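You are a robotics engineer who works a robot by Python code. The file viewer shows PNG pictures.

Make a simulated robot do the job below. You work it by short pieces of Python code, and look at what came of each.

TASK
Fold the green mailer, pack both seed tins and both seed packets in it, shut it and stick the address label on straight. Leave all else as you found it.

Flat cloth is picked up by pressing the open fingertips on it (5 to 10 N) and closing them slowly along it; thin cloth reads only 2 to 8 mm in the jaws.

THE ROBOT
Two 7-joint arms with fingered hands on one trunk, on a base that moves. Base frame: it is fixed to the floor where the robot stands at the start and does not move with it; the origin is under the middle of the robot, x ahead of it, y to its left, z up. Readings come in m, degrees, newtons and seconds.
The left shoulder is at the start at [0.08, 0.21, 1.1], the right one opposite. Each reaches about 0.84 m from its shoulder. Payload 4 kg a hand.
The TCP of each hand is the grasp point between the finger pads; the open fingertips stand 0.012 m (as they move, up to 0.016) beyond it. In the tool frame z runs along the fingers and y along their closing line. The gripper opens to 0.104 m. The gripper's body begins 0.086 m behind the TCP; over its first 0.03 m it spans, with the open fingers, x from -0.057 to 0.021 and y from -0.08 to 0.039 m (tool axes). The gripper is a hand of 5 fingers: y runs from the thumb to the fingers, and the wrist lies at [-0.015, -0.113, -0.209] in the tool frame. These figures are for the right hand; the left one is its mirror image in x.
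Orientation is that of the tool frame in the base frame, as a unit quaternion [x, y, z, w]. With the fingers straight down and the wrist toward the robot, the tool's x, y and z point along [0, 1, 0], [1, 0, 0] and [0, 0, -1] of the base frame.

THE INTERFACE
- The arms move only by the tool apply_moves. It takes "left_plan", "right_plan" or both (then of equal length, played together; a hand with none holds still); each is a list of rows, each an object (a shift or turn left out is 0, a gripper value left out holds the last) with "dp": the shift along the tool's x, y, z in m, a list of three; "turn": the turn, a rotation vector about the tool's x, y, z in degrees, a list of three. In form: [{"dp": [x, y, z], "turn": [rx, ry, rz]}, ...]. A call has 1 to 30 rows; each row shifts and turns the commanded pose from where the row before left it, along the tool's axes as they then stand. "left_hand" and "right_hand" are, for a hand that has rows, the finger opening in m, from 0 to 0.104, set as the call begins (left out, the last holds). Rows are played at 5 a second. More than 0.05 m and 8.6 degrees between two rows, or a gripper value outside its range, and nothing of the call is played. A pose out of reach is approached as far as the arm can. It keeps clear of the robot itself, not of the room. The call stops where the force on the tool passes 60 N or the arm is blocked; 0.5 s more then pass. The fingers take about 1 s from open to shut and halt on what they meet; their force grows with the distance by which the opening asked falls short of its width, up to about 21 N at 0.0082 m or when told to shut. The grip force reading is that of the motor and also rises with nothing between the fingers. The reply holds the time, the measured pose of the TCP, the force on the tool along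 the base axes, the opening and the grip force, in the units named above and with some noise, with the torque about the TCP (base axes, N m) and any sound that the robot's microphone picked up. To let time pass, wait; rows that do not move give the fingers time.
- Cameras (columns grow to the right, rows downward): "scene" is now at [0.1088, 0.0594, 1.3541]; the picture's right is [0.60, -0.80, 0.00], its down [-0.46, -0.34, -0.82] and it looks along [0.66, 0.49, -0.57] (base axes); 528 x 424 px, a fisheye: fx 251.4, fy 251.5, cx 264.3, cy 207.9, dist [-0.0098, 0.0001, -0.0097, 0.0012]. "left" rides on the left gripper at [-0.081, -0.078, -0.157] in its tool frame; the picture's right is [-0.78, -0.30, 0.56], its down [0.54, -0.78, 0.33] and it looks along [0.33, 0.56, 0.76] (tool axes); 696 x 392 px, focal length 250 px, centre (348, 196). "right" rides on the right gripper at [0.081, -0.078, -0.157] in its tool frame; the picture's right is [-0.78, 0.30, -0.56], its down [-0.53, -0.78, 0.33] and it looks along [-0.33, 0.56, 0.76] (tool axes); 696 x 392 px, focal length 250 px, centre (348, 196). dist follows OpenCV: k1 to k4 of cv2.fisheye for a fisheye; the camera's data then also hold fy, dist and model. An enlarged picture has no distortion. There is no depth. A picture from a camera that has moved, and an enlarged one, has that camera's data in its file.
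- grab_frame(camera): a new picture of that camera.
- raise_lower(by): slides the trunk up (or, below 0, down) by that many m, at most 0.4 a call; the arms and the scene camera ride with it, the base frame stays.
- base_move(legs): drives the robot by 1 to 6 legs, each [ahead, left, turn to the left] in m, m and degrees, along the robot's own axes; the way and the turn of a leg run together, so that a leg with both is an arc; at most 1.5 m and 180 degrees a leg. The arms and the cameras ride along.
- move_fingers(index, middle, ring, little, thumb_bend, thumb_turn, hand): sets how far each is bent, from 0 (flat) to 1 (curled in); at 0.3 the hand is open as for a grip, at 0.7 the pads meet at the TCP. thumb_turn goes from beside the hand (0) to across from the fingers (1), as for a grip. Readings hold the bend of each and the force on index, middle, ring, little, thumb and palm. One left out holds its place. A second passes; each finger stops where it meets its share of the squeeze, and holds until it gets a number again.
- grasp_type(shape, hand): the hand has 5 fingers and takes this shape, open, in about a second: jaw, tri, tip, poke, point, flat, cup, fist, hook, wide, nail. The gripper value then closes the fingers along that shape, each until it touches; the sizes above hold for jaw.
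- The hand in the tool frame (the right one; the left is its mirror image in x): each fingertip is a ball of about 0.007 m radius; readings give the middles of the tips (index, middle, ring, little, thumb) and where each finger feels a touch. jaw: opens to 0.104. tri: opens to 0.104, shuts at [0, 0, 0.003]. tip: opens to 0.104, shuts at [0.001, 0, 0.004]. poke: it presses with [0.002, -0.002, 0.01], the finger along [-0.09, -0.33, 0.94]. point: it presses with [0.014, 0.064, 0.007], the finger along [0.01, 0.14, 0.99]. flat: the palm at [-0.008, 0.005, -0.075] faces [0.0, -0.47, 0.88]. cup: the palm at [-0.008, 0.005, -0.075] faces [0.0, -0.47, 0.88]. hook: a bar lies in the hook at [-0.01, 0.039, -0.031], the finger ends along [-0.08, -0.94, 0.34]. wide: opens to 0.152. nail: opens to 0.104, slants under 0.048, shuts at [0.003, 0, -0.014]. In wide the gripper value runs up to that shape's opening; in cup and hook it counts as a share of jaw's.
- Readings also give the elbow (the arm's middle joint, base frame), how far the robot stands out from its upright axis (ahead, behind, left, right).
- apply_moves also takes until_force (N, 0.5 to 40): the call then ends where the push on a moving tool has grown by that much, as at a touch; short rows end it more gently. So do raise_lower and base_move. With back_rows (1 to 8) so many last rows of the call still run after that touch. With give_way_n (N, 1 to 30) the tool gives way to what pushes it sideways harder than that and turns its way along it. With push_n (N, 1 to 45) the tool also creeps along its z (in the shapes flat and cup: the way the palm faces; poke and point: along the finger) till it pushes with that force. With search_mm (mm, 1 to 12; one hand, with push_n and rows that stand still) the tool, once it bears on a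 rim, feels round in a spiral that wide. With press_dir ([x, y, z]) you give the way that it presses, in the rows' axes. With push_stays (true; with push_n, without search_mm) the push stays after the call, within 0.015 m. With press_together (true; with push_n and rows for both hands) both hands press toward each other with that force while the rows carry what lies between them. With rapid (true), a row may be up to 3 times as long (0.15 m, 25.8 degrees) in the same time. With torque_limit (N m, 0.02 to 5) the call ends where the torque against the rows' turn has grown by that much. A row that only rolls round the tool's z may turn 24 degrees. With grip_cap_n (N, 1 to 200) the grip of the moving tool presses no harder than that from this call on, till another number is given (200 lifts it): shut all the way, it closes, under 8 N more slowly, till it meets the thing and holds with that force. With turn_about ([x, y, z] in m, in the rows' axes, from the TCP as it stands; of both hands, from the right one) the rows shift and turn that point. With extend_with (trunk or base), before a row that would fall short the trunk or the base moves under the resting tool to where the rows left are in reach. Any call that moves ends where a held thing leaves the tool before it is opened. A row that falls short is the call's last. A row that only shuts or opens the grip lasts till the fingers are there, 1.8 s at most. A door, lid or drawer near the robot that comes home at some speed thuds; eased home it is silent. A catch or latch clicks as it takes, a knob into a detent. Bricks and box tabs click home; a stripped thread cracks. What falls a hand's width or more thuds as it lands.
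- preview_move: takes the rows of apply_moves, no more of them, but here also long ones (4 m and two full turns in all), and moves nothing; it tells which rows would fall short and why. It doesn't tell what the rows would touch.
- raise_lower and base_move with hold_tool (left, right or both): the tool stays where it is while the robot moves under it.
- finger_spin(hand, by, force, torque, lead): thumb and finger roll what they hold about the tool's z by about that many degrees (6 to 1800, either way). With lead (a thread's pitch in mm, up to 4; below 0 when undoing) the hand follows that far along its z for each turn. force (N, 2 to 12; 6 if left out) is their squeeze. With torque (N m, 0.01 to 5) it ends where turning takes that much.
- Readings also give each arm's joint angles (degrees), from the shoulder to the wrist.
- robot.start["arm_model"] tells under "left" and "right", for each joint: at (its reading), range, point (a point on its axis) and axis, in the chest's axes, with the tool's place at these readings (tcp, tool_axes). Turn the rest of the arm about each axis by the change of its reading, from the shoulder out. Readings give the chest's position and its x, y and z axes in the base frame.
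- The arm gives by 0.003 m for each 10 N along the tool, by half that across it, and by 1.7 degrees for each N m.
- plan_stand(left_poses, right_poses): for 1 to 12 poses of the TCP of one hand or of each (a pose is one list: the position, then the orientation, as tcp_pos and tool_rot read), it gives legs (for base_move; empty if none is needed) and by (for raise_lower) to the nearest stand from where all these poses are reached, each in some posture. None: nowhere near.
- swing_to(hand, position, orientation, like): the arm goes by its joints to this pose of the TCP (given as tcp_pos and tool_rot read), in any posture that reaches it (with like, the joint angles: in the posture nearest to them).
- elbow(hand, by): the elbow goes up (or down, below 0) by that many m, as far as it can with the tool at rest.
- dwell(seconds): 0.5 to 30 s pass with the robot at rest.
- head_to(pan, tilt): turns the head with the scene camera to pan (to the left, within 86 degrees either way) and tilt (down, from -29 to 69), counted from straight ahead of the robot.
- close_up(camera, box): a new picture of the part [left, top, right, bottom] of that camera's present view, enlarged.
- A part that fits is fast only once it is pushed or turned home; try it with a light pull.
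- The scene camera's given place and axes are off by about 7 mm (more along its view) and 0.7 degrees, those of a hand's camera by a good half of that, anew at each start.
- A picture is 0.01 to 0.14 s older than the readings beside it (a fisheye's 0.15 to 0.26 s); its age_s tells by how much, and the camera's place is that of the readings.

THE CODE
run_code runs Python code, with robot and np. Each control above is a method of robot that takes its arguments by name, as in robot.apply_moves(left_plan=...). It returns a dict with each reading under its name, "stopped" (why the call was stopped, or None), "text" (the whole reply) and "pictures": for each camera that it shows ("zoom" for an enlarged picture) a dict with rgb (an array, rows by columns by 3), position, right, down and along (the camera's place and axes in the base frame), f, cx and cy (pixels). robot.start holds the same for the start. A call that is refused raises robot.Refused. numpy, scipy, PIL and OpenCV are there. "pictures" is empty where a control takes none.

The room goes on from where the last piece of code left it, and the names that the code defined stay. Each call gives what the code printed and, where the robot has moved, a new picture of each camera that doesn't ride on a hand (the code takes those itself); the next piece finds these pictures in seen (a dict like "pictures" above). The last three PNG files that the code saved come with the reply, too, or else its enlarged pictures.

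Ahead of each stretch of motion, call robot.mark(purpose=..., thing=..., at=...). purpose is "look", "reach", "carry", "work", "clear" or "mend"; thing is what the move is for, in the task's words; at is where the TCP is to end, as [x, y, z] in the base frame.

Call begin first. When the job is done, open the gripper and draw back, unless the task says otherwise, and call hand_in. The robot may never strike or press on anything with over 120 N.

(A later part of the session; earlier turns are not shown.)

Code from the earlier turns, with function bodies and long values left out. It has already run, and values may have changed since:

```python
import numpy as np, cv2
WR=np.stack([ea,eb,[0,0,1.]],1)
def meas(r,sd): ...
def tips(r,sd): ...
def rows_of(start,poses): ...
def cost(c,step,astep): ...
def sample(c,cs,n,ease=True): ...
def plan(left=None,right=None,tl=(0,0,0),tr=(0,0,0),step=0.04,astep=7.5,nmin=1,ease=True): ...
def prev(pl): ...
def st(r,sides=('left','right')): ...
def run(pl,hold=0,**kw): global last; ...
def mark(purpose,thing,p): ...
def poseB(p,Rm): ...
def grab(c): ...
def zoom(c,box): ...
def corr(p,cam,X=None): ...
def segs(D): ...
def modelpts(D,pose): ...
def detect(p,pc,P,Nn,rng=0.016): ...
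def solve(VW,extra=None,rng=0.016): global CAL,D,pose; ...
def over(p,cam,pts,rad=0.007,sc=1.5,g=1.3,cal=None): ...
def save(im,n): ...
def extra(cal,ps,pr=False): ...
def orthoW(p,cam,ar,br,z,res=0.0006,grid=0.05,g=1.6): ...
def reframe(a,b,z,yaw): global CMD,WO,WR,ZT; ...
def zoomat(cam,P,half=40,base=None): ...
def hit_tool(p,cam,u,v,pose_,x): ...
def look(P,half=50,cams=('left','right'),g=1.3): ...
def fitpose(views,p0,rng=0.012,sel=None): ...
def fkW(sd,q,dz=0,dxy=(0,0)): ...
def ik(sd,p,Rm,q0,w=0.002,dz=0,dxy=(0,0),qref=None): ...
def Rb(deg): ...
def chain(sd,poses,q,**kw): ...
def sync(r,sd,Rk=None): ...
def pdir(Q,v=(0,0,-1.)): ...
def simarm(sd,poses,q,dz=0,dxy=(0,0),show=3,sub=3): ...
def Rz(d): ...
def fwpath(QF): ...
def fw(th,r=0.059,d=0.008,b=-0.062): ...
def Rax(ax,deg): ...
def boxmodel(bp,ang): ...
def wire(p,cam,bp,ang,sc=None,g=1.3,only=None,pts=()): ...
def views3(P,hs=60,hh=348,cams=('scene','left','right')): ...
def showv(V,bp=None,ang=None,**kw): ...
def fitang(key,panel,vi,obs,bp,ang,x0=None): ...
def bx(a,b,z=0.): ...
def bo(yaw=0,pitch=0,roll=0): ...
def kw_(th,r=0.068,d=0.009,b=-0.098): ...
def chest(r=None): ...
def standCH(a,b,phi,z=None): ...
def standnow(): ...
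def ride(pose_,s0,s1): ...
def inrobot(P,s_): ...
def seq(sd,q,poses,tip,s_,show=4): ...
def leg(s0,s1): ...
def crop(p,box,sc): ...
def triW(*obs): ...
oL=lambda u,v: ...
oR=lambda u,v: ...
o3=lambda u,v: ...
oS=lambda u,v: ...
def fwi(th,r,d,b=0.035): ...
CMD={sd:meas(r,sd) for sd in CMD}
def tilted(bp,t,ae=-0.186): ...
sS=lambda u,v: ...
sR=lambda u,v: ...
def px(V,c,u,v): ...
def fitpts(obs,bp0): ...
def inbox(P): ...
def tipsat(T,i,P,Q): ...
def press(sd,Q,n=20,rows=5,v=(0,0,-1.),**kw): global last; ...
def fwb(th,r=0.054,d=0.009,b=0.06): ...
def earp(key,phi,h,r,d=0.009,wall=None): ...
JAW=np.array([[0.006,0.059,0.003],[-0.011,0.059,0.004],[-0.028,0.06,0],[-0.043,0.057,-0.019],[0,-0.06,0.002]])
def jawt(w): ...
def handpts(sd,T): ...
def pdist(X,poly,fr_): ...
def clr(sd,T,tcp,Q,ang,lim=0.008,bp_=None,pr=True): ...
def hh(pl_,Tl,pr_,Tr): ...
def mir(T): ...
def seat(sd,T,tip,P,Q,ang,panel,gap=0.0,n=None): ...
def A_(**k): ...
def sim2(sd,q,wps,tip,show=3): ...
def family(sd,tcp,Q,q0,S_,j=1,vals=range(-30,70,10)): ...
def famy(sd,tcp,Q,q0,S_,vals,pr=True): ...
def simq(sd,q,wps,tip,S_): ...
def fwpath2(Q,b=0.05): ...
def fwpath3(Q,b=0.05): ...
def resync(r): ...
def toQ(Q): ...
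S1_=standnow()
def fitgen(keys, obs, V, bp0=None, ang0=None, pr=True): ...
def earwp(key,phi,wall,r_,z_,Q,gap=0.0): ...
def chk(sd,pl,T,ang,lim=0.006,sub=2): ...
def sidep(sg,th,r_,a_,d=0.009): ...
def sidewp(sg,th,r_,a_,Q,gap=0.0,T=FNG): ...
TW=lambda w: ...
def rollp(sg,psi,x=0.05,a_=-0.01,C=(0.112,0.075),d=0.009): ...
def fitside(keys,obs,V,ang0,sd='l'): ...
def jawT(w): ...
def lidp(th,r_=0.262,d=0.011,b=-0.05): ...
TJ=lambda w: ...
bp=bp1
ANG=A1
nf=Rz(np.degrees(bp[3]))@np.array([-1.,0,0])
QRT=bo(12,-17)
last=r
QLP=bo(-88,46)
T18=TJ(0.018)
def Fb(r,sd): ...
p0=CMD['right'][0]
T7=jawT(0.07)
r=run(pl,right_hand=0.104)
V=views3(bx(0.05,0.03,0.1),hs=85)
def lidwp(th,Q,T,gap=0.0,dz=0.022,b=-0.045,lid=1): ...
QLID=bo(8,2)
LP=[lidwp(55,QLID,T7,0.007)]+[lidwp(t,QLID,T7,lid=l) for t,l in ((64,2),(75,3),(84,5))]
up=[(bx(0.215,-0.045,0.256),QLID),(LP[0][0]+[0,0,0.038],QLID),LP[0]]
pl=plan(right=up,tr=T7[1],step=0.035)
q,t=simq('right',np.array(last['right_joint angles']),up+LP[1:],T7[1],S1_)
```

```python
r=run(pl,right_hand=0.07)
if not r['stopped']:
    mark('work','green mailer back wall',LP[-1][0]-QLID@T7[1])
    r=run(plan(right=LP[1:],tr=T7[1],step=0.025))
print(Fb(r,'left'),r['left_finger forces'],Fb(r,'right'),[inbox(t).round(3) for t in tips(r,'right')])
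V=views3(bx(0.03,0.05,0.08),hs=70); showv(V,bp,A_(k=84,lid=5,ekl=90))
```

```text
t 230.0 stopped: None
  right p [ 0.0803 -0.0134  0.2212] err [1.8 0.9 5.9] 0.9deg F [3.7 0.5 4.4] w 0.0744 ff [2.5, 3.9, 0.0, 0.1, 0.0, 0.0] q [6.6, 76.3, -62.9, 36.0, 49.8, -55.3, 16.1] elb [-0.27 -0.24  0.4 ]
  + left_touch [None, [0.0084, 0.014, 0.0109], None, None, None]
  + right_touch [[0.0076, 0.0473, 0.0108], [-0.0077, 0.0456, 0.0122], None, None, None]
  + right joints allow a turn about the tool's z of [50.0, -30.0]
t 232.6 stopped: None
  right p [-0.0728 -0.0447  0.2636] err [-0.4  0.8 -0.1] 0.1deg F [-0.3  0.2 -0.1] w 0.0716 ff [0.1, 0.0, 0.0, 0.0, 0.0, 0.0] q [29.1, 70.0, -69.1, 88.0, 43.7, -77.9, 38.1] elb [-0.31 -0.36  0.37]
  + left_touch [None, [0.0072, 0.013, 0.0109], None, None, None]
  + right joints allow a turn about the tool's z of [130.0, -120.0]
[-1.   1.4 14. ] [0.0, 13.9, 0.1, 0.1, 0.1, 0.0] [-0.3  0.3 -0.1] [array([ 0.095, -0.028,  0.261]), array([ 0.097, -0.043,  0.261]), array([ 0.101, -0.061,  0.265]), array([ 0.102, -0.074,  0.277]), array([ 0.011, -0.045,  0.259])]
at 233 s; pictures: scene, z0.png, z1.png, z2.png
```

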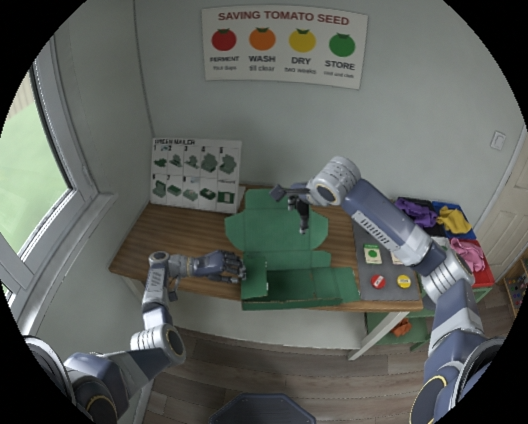

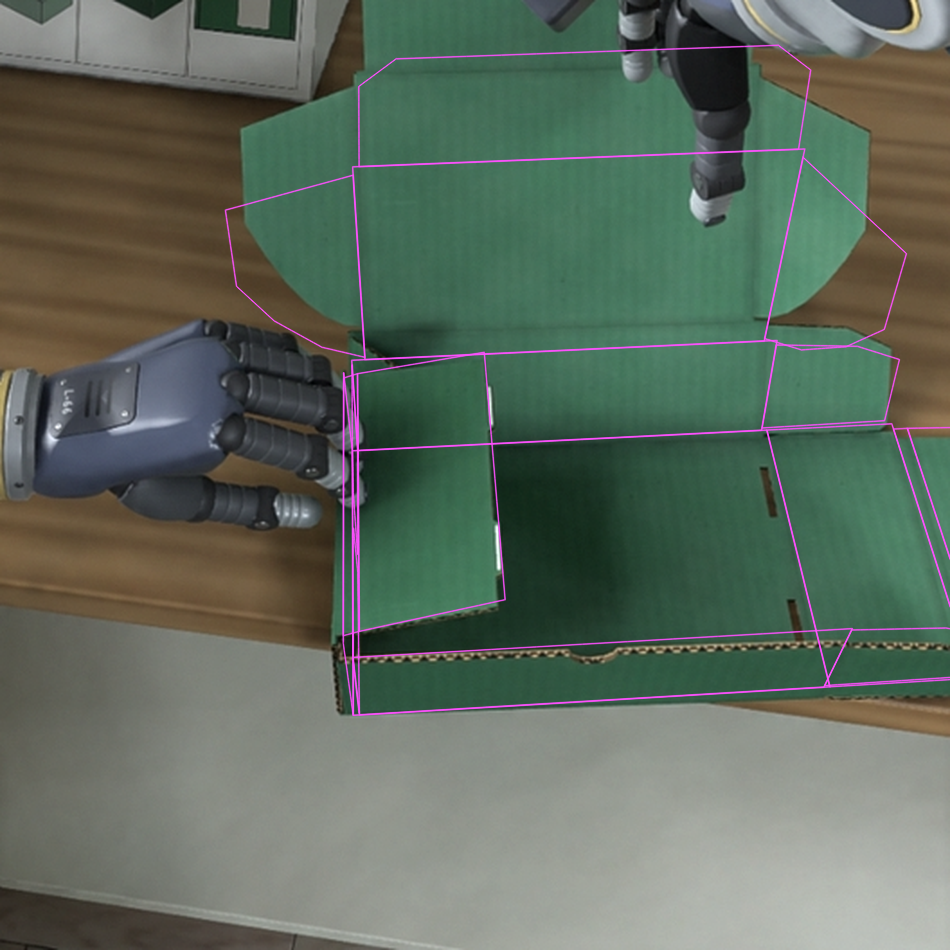

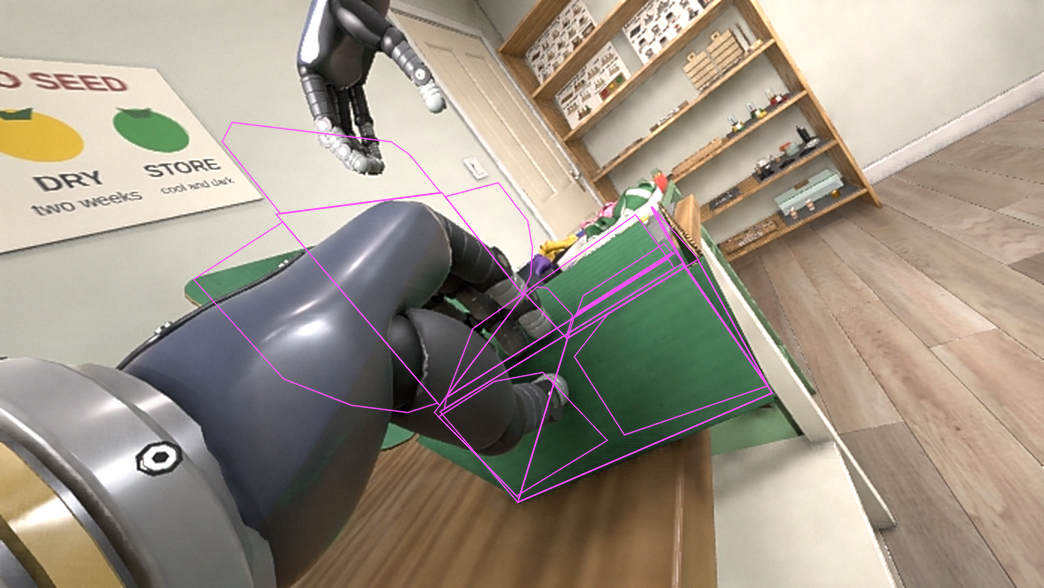

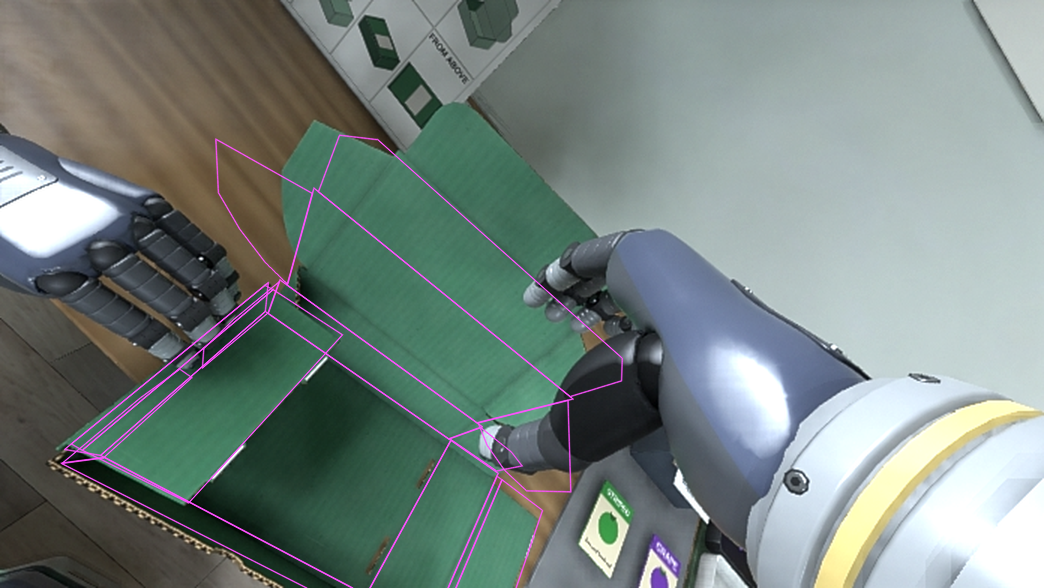

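```python
obs=[('kr','scene',768,491),('kr','right',426,471),('fr','right',379,554),(('front',2),'scene',343,660),(('front',2),'right',51,463),(('front',1,2),'scene',800,650),(('sl',0),'scene',341,713),(('base',0,3),'scene',650,703),(('sl',0),'left',773,395),
     (('wl',4),'scene',241,130),(('wl',4),'right',316,121),(('lid',2),'right',394,155),(('lid',2),'scene',354,72),(('lid',1),'scene',762,65),(('back',1),'scene',765,322),(('tuck',2,3),'right',540,175),(('tuck',2,3),'right',590,230),(('s3l',1),'scene',498,605),(('s3l',1),'right',192,502),(('sl',1),'scene',334,645)]
bp,ANG=fitgen(['a','b','yaw','f','k','lid','t','sl','s3l'],obs,V,ang0=A_(k=62))
showv(V,bp,ANG); print([inbox(p).round(3) for p in boxmodel(bp,ANG)[0]['tuck']])
```

```text
{'a': -135.6, 'b': -15.9, 'yaw': 10.4, 'f': 83.0, 'k': 69.7, 'lid': -12.1, 't': 13.6, 'sl': 90.2, 's3l': 12.7} res [0.9, 0.8, 2.2, 0.7, 0.3, 1.1, 1.4, 0.0, 0.9, 1.4, 4.0, 4.9, 1.6, 0.6, 2.3, 1.1, 1.0, 1.7, 2.6, 1.4]
[array([ 0.177, -0.104,  0.191]), array([ 0.193, -0.102,  0.238]), array([ 0.198, -0.085,  0.253]), array([0.198, 0.085, 0.253]), array([0.193, 0.102, 0.238]), array([0.177, 0.104, 0.191])]
at 233 s; pictures: z0.png, z1.png, z2.png
```

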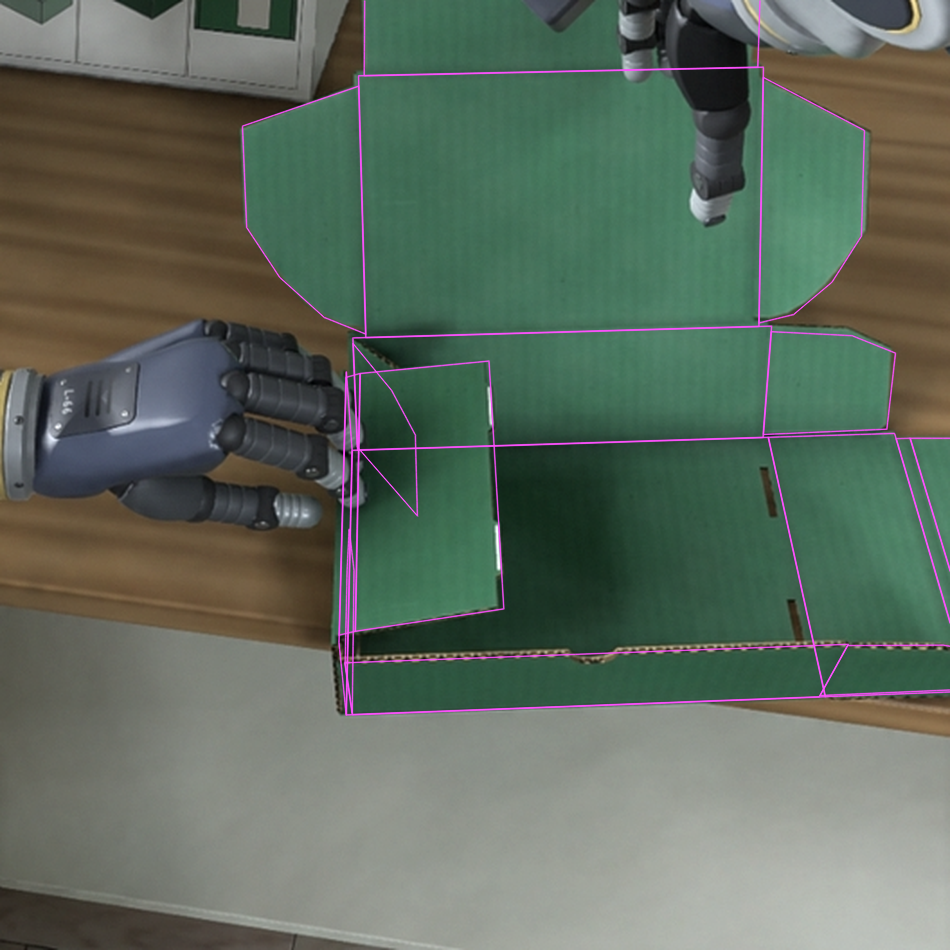

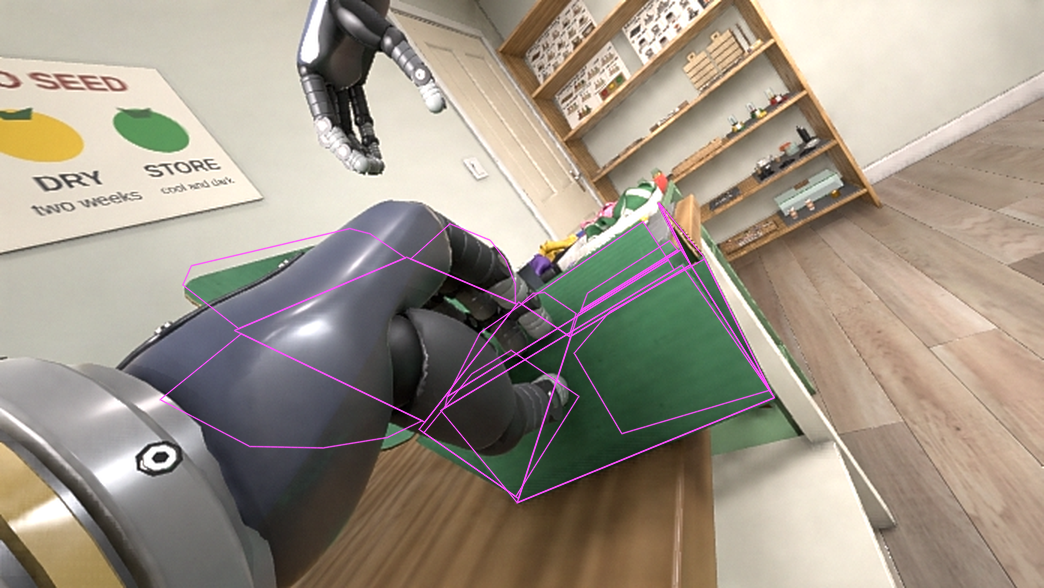

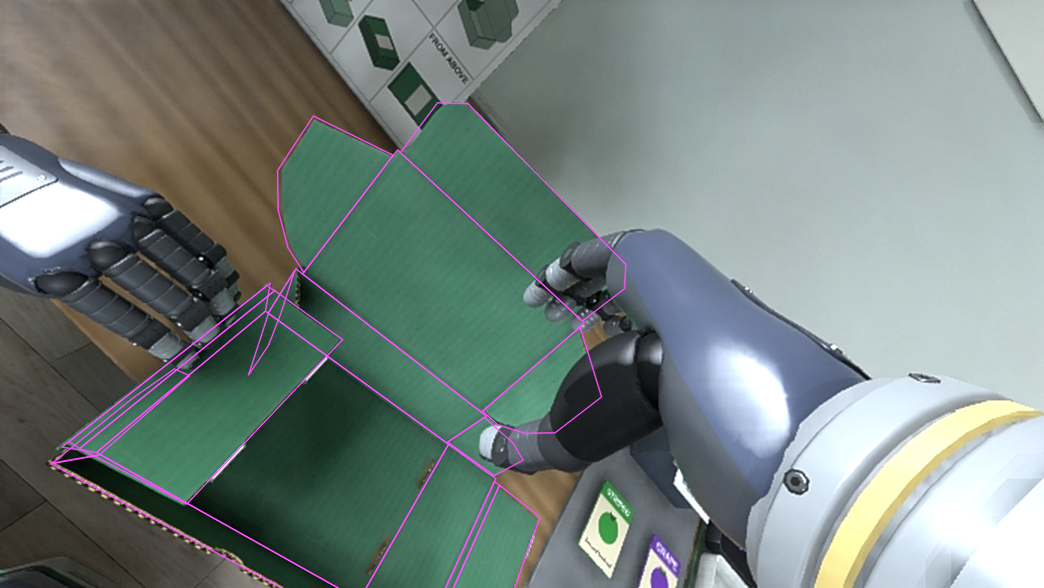

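```python
obs2=obs+[(('tuck',2,3),'left',235,263),(('tuck',2,3),'left',305,248),(('tuck',4,5),'left',205,311),(('ekl',3,4),'scene',398,367),(('ekl',3,4),'scene',375,352),(('back',2),'scene',350,333)]
bp,ANG=fitgen(['a','b','yaw','f','k','lid','t','sl','s3l','ekl'],obs2,V,ang0=A_(k=65,lid=-5,t=0))
print([inbox(p).round(3) for p in boxmodel(bp,ANG)[0]['tuck']])
zs=zoomat('scene',bx(0.07,0.1,0.06),22); zr=zoomat('right',bx(0.07,0.1,0.06),70); zl=zoomat('left',bx(0.2,0.05,0.23),120)
save(wire(zs,'scene',bp,ANG,g=1.6),'z0.png'); save(wire(zr,'right',bp,ANG,g=1.6),'z1.png'); save(wire(zl,'left',bp,ANG,g=1.4),'z2.png')
```

```text
{'a': -135.6, 'b': -15.7, 'yaw': 10.5, 'f': 83.1, 'k': 70.8, 'lid': -15.6, 't': 12.0, 'sl': 90.3, 's3l': 12.5, 'ekl': 145.6} res [0.8, 0.6, 2.3, 0.7, 0.3, 1.2, 1.4, 0.0, 1.0, 1.5, 3.4, 5.5, 1.5, 0.7, 2.5, 0.2, 2.0, 1.7, 2.6, 1.3, 1.1, 1.6, 0.2, 0.4, 0.9, 2.1]
[array([ 0.18 , -0.104,  0.188]), array([ 0.199, -0.102,  0.234]), array([ 0.205, -0.085,  0.248]), array([0.205, 0.085, 0.248]), array([0.199, 0.102, 0.234]), array([0.18 , 0.104, 0.188])]
at 233 s; pictures: z0.png, z1.png, z2.png
```

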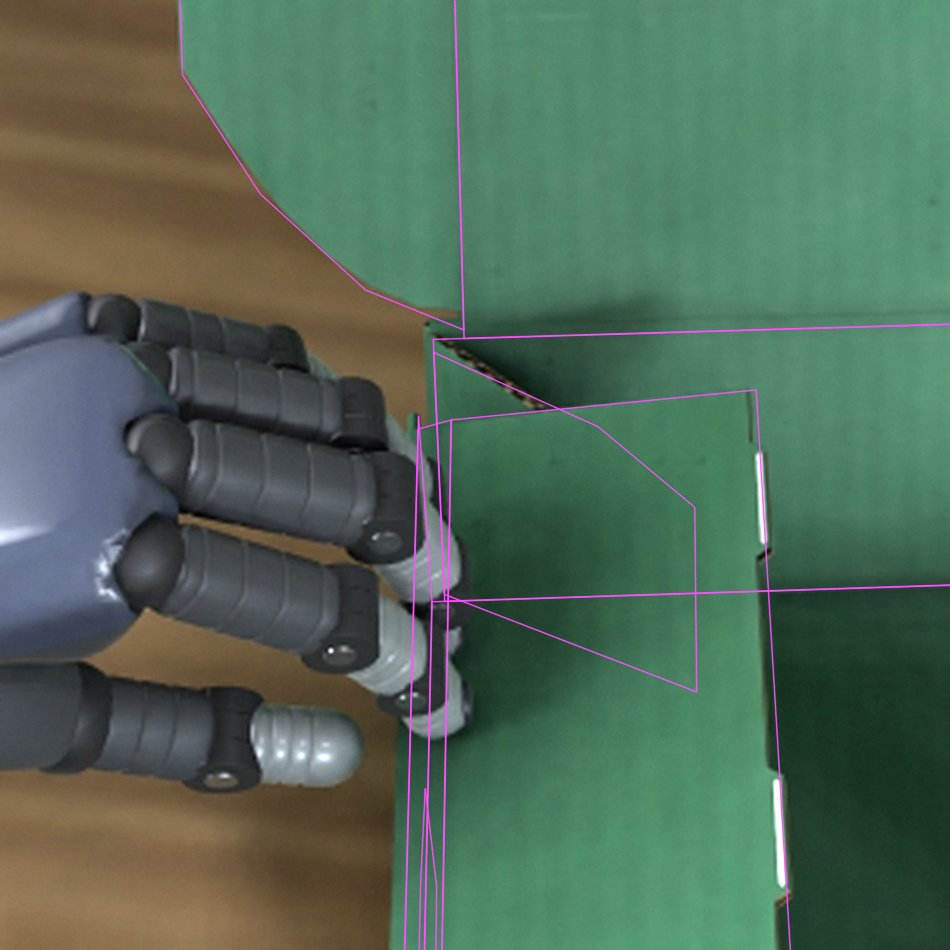

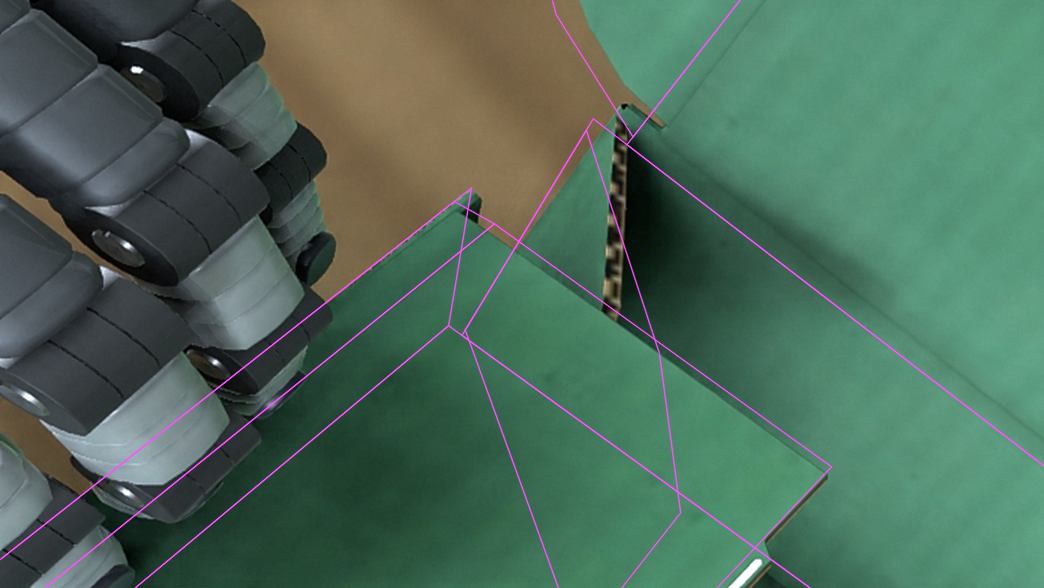

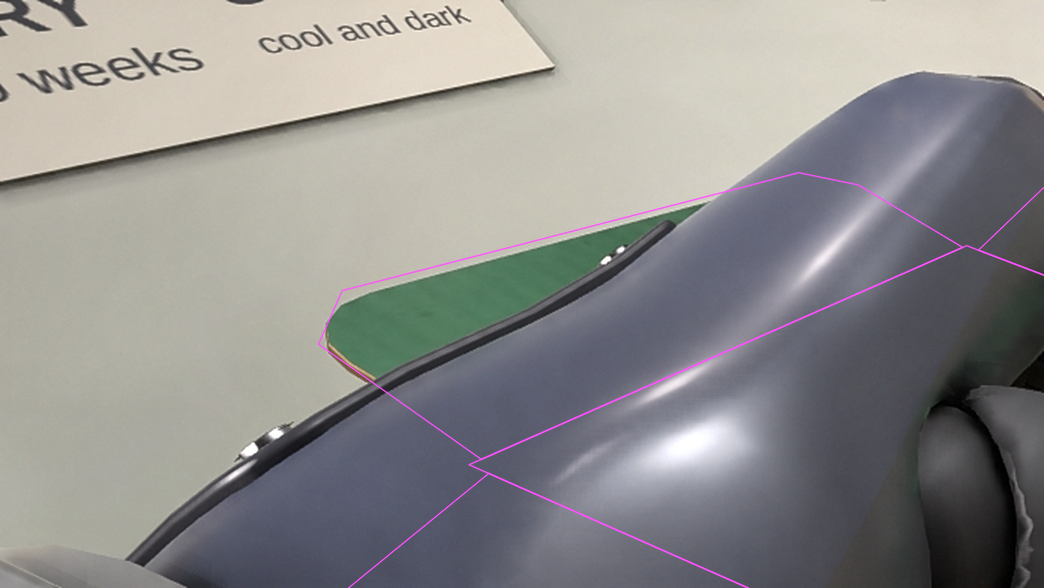

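```python
ANG.update(k=63,lid=-3,t=0,ekl=128); nf=Rz(np.degrees(bp[3]))@np.array([-1.,0,0]); nb=Rz(np.degrees(bp[3]))@np.array([0,1.,0])
QLID=bo(8,0)
up=[(bx(0.15,-0.045,0.274),QLID),(bx(0.215,-0.045,0.276),QLID),(bx(0.238,-0.045,0.258),QLID),(bx(0.238,-0.045,0.224),QLID)]
mark('reach','green mailer lid',up[-1][0]-QLID@T7[1])
pl=plan(right=up,tr=T7[1],step=0.025,left=[(CMD['left'][0]+nb*0.003,CMD['left'][1])]); chk('right',pl,T7,ANG,0.025)
r=run(pl); print(Fb(r,'left'),r['left_finger forces'],Fb(r,'right'),[inbox(t).round(3) for t in tips(r,'right')])
V=views3(bx(0.1,0.0,0.12),hs=80); showv(V,bp,ANG)
```

```text
right 9 rows {'tuck': ('i7', 16, 'row8')}
t 234.8 stopped: None
  left p [-0.1589  0.1071  0.0713] err [ 1.5 -0.7  3.2] 1.1deg F [-1.6  0.3 12.5] w 0.0181 ff [0.3, 12.5, 0.1, 0.0, 0.0, 0.0] q [4.1, 37.0, 22.8, 33.0, 65.6, -98.2, -113.4] elb [-0.46  0.21  0.22]
  right p [ 0.0634 -0.0212  0.2299] err [ 0.2 -1.6  1.2] 0.4deg F [-0.2 -0.2 -0.1] w 0.0716 ff [0.0, 0.0, 0.0, 0.0, 0.1, 0.0] q [8.8, 76.4, -62.8, 40.9, 49.5, -60.9, 18.4] elb [-0.27 -0.26  0.4 ]
  + left_touch [None, [0.009, 0.0146, 0.0118], None, None, None]
  + left joints allow a turn about the tool's z of [30.0, -260.0]
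  + right joints allow a turn about the tool's z of [50.0, -40.0]
[-1.6  0.5 12.5] [0.3, 12.5, 0.1, 0.0, 0.0, 0.0] [-0.2 -0.2 -0.1] [array([ 0.236, -0.03 ,  0.226]), array([ 0.238, -0.045,  0.226]), array([ 0.242, -0.063,  0.23 ]), array([ 0.244, -0.076,  0.242]), array([ 0.152, -0.048,  0.227])]
at 235 s; pictures: scene, z0.png, z1.png, z2.png
```

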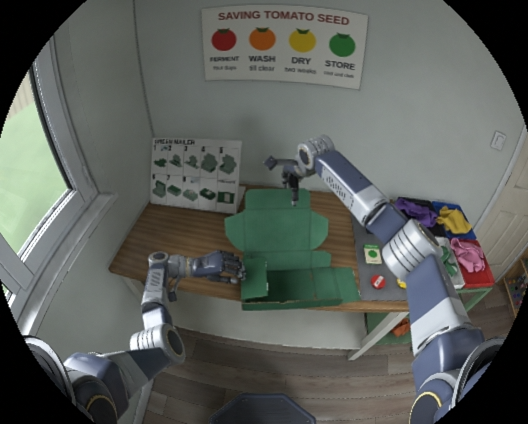

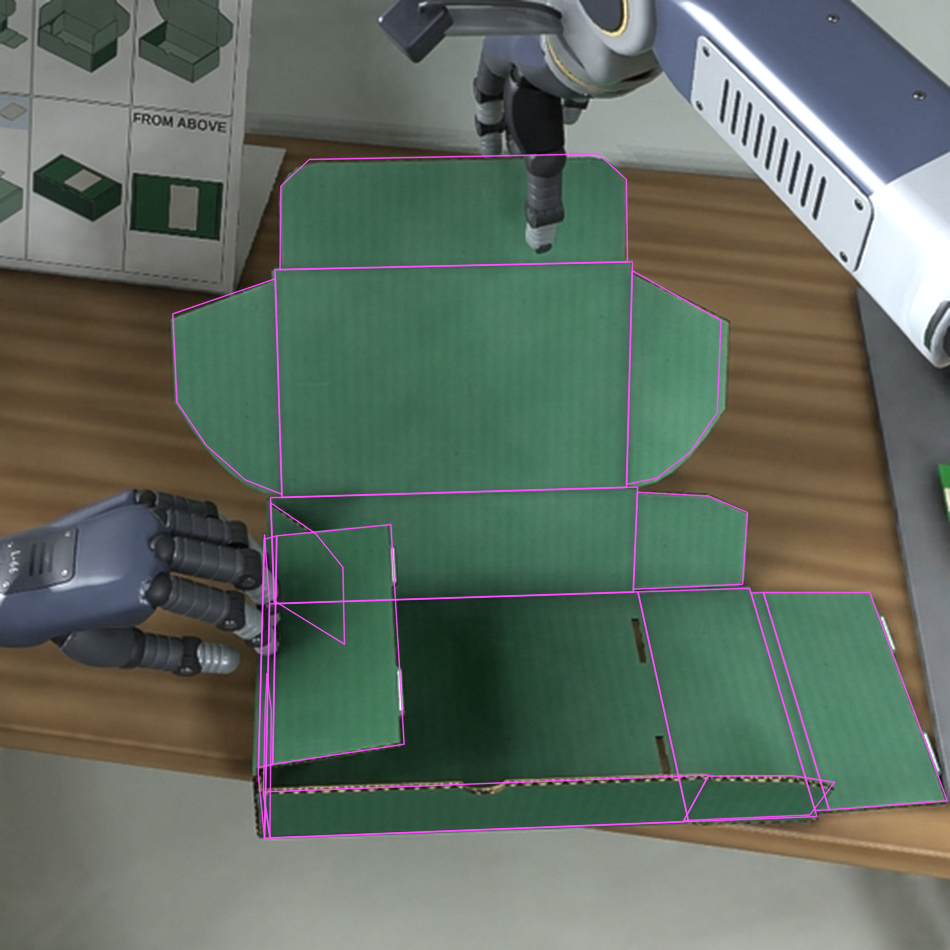

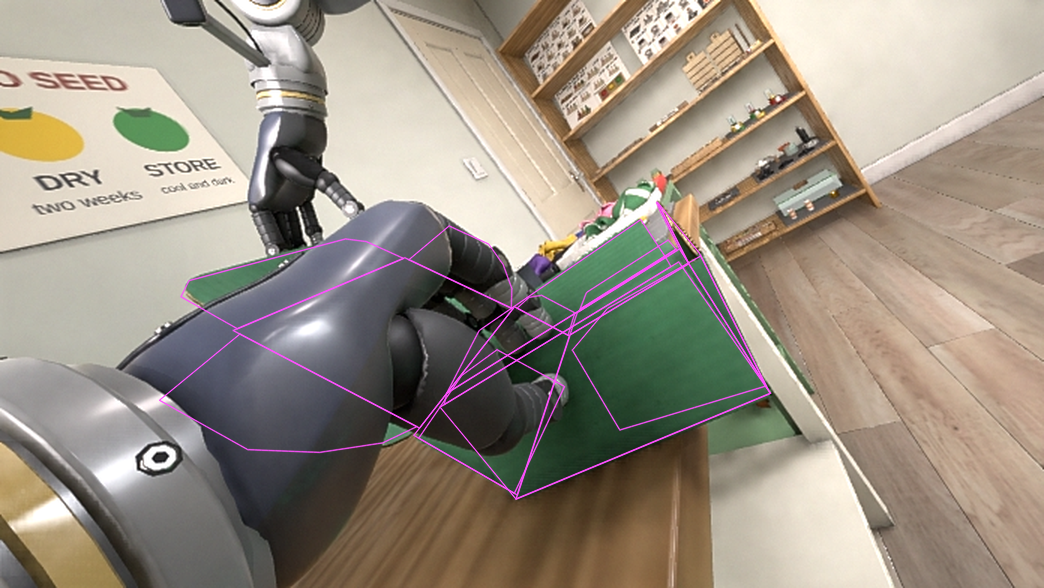

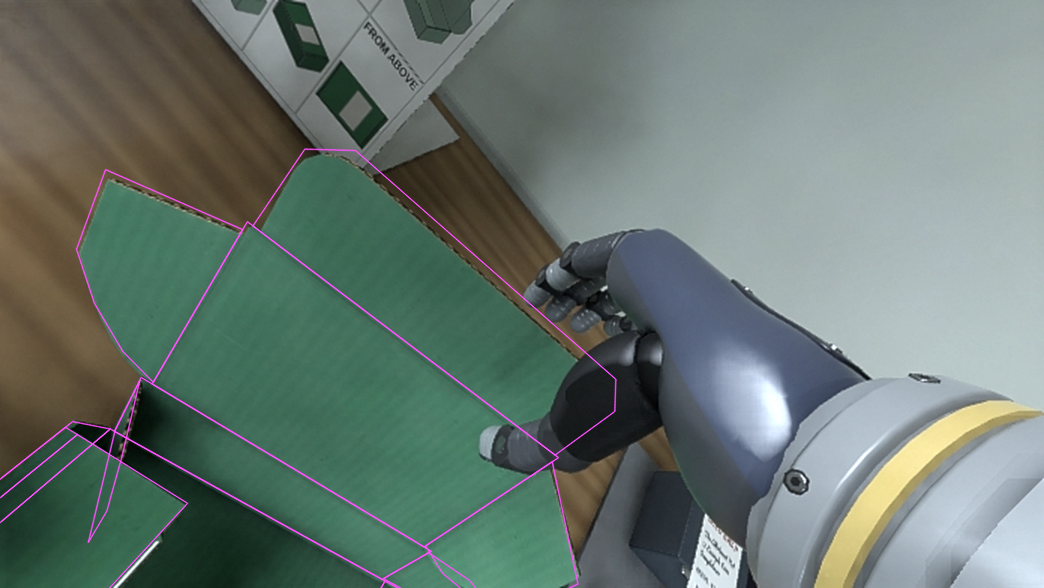

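```python
LP=[(bx(a_,-0.045,z_),QLID) for a_,z_ in ((0.212,0.226),(0.17,0.242),(0.125,0.251),(0.095,0.253))]
mark('work','green mailer back wall',LP[-1][0]-QLID@T7[1])
r=run(plan(right=LP,tr=T7[1],step=0.022))
print(Fb(r,'left'),r['left_finger forces'],Fb(r,'right'),[inbox(t).round(3) for t in tips(r,'right')])
V=views3(bx(0.03,0.05,0.08),hs=60); V['right']=zoomat('right',bx(0.03,0.08,0.06),170); showv(V,bp,A_(k=84,lid=4,ekl=90))
```

```text
t 236.8 stopped: None
  right p [-0.0771 -0.046   0.2599] err [ 0.2 -0.4  2.2] 0.4deg F [ 0.8 -0.4  0.4] w 0.0719 ff [0.2, 0.0, 0.0, 0.1, 0.0, 0.0] q [28.4, 69.8, -68.8, 87.5, 44.1, -79.9, 38.8] elb [-0.31 -0.35  0.37]
  + left_touch [None, [0.0096, 0.0146, 0.0105], None, None, None]
  + right joints allow a turn about the tool's z of [120.0, -120.0]
[-0.7  0.4 13.3] [0.1, 12.4, 0.1, 0.1, 0.0, 0.0] [ 0.7 -0.6  0.4] [array([ 0.093, -0.028,  0.255]), array([ 0.095, -0.044,  0.256]), array([ 0.099, -0.062,  0.26 ]), array([ 0.101, -0.075,  0.272]), array([ 0.01 , -0.047,  0.257])]
at 237 s; pictures: scene, z0.png, z1.png, z2.png
```

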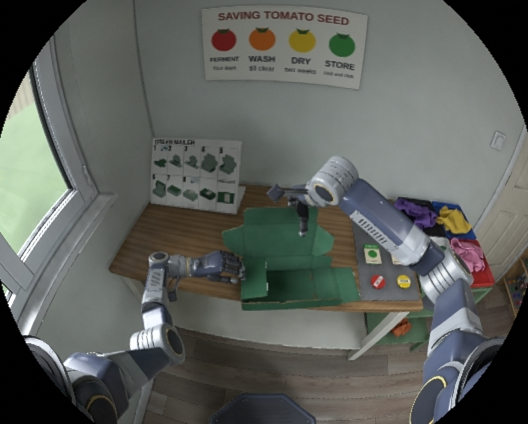

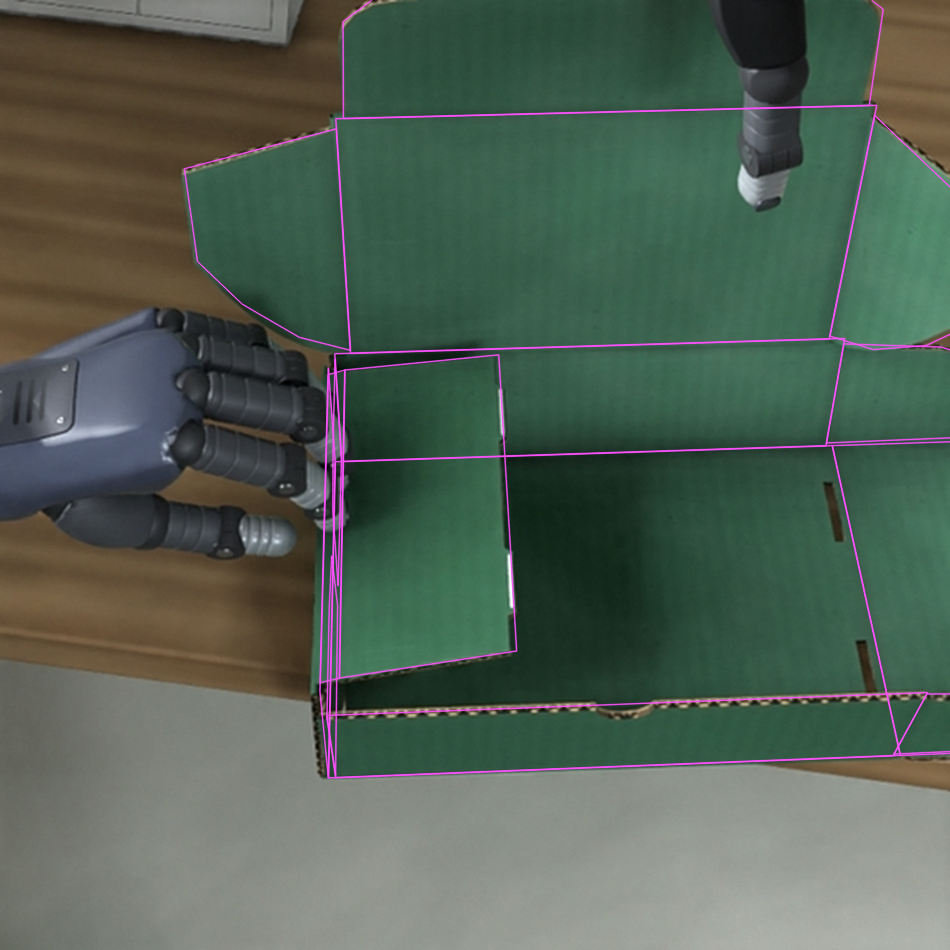

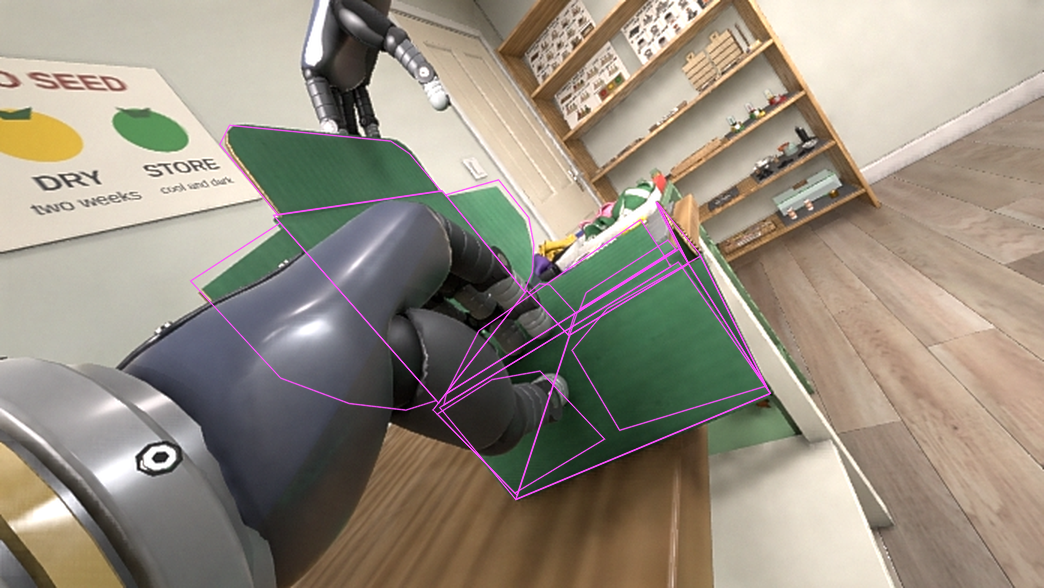

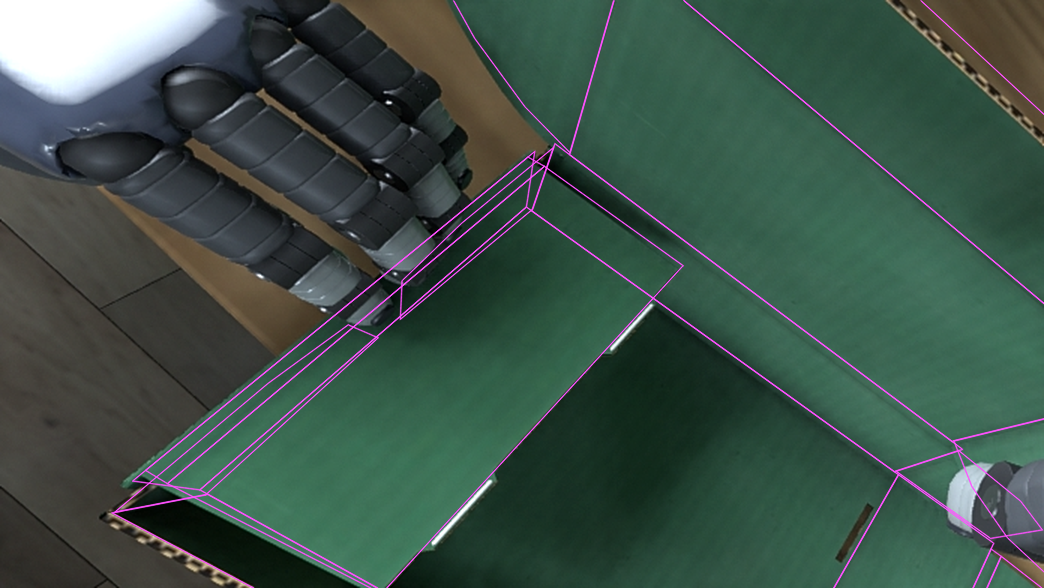

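```python
zs=zoomat('scene',bx(0.07,0.1,0.06),14); zr=zoomat('right',bx(0.075,0.105,0.07),58)
save(over(zs,'scene',[],sc=1.8,g=2.0),'z0.png'); save(over(zr,'right',[],g=2.0),'z1.png'); save(wire(zr,'right',bp,A_(k=84,lid=4,ekl=90),g=2.0),'z2.png')
```

```text
at 237 s; pictures: z0.png, z1.png, z2.png
```

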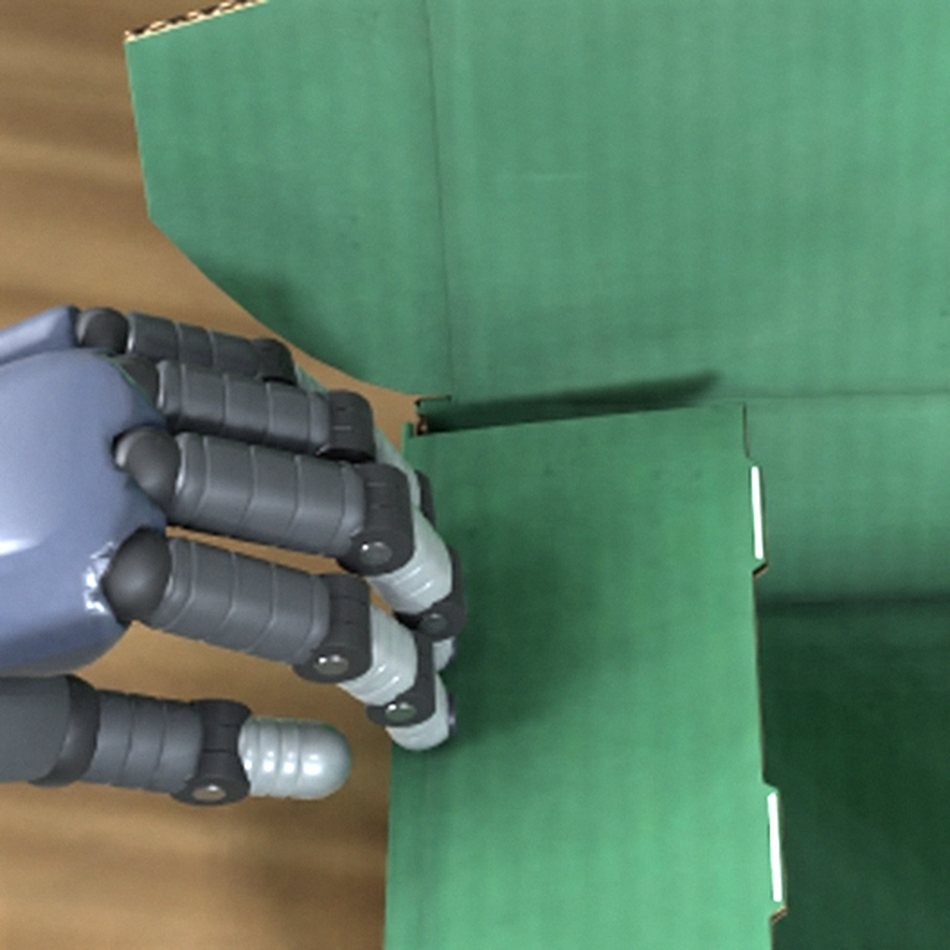

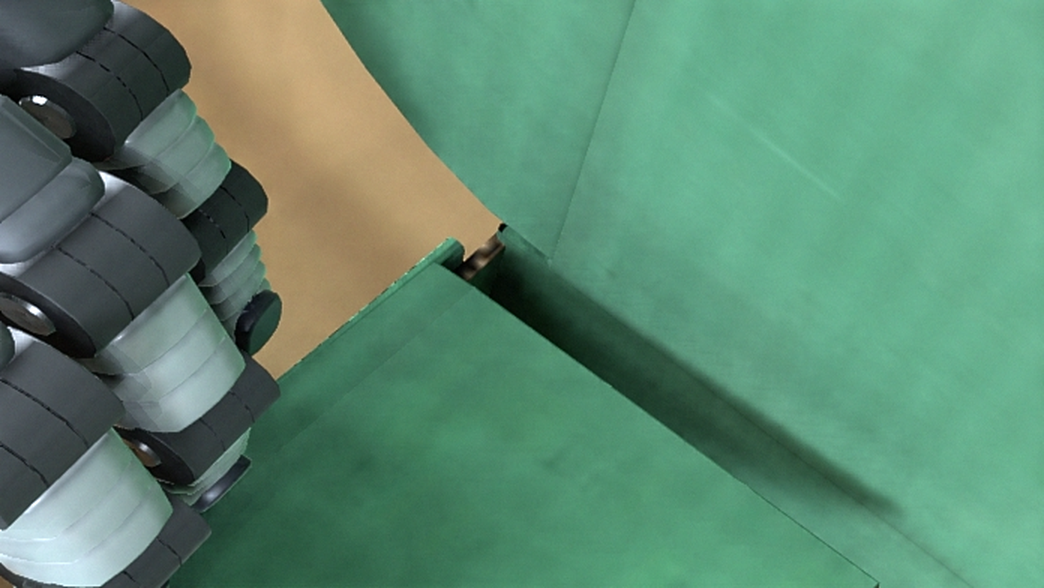

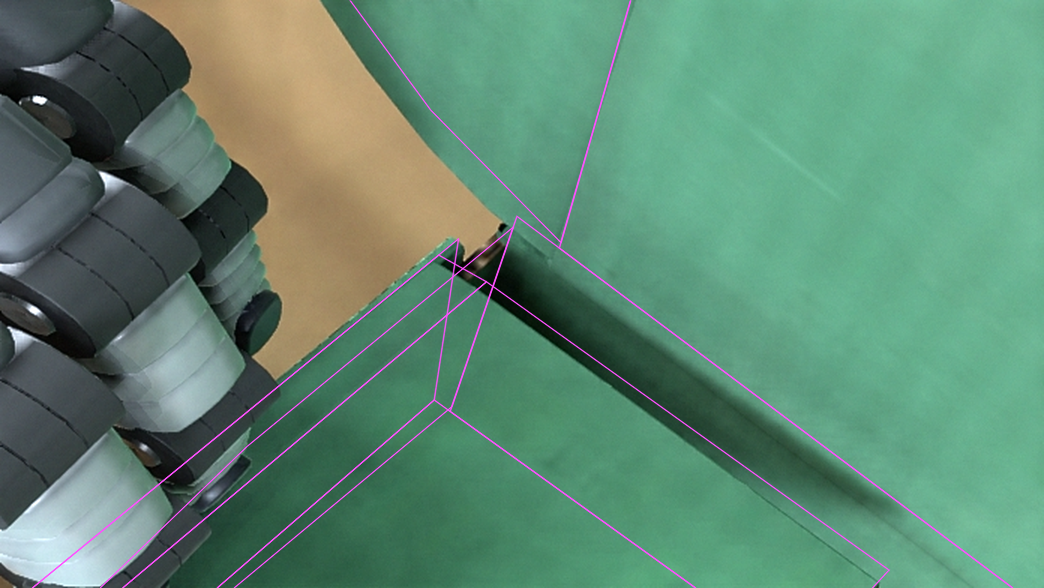

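```python
ANG.update(k=82,lid=0,ekl=90,s2l=72,s3l=10,sl=89)
T2=jawT(0.02)
def inwp(sg,psi,Q,T,x=0.047,a_=0.002,gap=0.0,th=89):
    sd='right' if sg>0 else 'left'; k='l' if sg>0 else 'r'; tip=T[1] if sd=='right' else mir(T[1])
    s2=float(np.interp(psi,[80,180],[72,90])); a=A_(**{'s'+k:th,'s2'+k:s2,'s3'+k:psi+90-th-s2})
    P=rollp(sg,psi,x,a_,C=(0.110,0.074)); P=seat(sd,T,tip,P,Q,a,'s3'+k,gap); print(psi,inbox(P).round(3),clr(sd,T,P-Q@tip,Q,a,0.012),hh(meas(last,'left'),jawT(0.018),(P-Q@tip,Q),T) if sd=='right' else ''); return (P,Q)
IW=[inwp(1,p_,bo(85,pt),T2,gap=g_) for p_,pt,g_ in ((82,18,0.006),(110,22,0),(135,28,0),(158,34,0),(178,38,0))]
rel=[(bx(0.08,-0.045,0.254),QLID),(bx(0.11,-0.045,0.256),QLID),(bx(0.125,-0.045,0.285),QLID)]
dn=[(bx(0.085,-0.045,0.305),bo(15,0)),(bx(0.02,-0.03,0.27),bo(40,5)),(bx(0.002,0.03,0.16),bo(75,14)),(bx(0.002,0.062,0.115),IW[0][1]),IW[0]]
q,t=simq('right',np.array(last['right_joint angles']),rel,T7[1],S1_); print(t)
q,t=simq('right',q,dn+IW[1:],T2[1],S1_); print(t)
```

```text
82 [0.002 0.067 0.108] {'s3l': ('t8', 6)} ('i6', 'i7', 36)
110 [0.002 0.063 0.067] {'s3l': ('i7', 0)} ('i7', 'i6', 33)
135 [0.002 0.07  0.047] {'s3l': ('i7', 0)} ('i7', 'i5', 29)
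158 [0.002 0.084 0.034] {'base': ('t8', 5), 's3l': ('i7', 0), 'bench': ('t8', 7)} ('i7', 'm4', 22)
178 [0.002 0.099 0.027] {'base': ('t8', -4), 'efl': ('i7', 5), 'ekl': ('m7', 8), 'sl': ('i7', 9), 's3l': ('i7', 0), 'bench': ('t8', -1)} ('i7', 'm3', 13)
ey0.35 err0.000 q4min79 marg35 q[ 24.  75. -66.  79.  47. -80.  36.]
ey0.26 err0.000 q4min28 marg34 q[  10.   41.  -50.   28.  119.  -69. -115.]
at 237 s; pictures: none, as the robot has not moved
```

```python
T0=jawT(0.004)
IW=[inwp(1,p_,bo(85,pt),T0,gap=g_) for p_,pt,g_ in ((82,18,0.006),(110,22,0),(135,27,0),(158,31,0),(178,33,0))]
rel=[(bx(0.08,-0.045,0.254),QLID),(bx(0.112,-0.045,0.257),QLID),(bx(0.13,-0.045,0.297),QLID)]
mark('clear','green mailer lid',rel[-1][0]-QLID@T7[1])
r=run(plan(right=rel,tr=T7[1],step=0.018))
dn=[(bx(0.06,-0.045,0.303),bo(15,0)),(bx(0.005,-0.03,0.26),bo(40,5)),(bx(0.0,0.03,0.16),bo(75,14)),(bx(0.002,0.062,0.12),IW[0][1]),IW[0]]
pl=plan(right=dn,tr=T0[1],step=0.04); chk('right',pl,T0,A_(k=84,lid=0),0.02); print(min(hh(meas(last,'left'),jawT(0.018),p,T0)[2] for p in pl['right']))
mark('reach','green mailer left inner wall',IW[0][0]-IW[0][1]@T0[1])
r=run(pl,right_hand=0.004)
print(Fb(r,'left'),r['left_finger forces'],Fb(r,'right'),[inbox(t).round(3) for t in tips(r,'right')])
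V=views3(bx(0.0,0.07,0.06),hs=55,hh=200); showv(V,bp,ANG)
```

```text
82 [0.002 0.067 0.105] {'s3l': ('t8', 6)} ('i6', 'i7', 35)
110 [0.002 0.062 0.067] {'s3l': ('t8', 0)} ('i7', 'i6', 32)
135 [0.002 0.07  0.047] {'s3l': ('i7', 0)} ('i7', 'm4', 26)
158 [0.002 0.084 0.034] {'s3l': ('i7', 0)} ('i7', 'm3', 17)
178 [0.002 0.099 0.027] {'base': ('t8', 7), 'efl': ('i7', 5), 'ekl': ('m7', 8), 'sl': ('i7', 9), 's2l': ('i3', 8), 's3l': ('i7', 0), 'bench': ('t8', 10)} ('i7', 'm3', 6)
t 238.8 stopped: None
  right p [-0.0436 -0.0412  0.3032] err [-0.7 -2.   1.5] 0.4deg F [ 0.7 -0.5  0.2] w 0.0717 ff [0.1, 0.0, 0.2, 0.0, 0.0, 0.0] q [23.6, 76.9, -64.4, 77.9, 49.2, -80.8, 34.4] elb [-0.29 -0.33  0.4 ]
  + left_touch [None, [0.0085, 0.0142, 0.012], None, None, None]
  + right joints allow a turn about the tool's z of [110.0, -100.0]
right 13 rows {'tuck': ('m7', 16, 'row1'), 's3l': ('t8', 5, 'row13')}
35
t 241.8 stopped: None
  right p [-0.1573  0.0382  0.1061] err [-1.4 -1.3  0.1] 0.3deg F [ 0.2  0.1 -0.5] w 0.0032 ff [0.0, 0.1, 0.0, 0.1, 0.1, 0.0] q [26.0, 48.1, -65.7, 62.0, 94.9, -64.3, -73.7] elb [-0.36 -0.32  0.27]
  + left_touch [None, [0.0093, 0.0143, 0.012], None, None, None]
  + right joints allow a turn about the tool's z of [240.0, -100.0]
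[-0.3 -0.1 11.8] [0.2, 12.2, 0.0, 0.0, 0.0, 0.0] [ 0.2  0.1 -0.5] [array([-0.017,  0.067,  0.105]), array([0.   , 0.066, 0.105]), array([0.016, 0.065, 0.109]), array([0.032, 0.06 , 0.121]), array([-0.012,  0.048,  0.1  ])]
at 242 s; pictures: scene, z0.png, z1.png, z2.png
```

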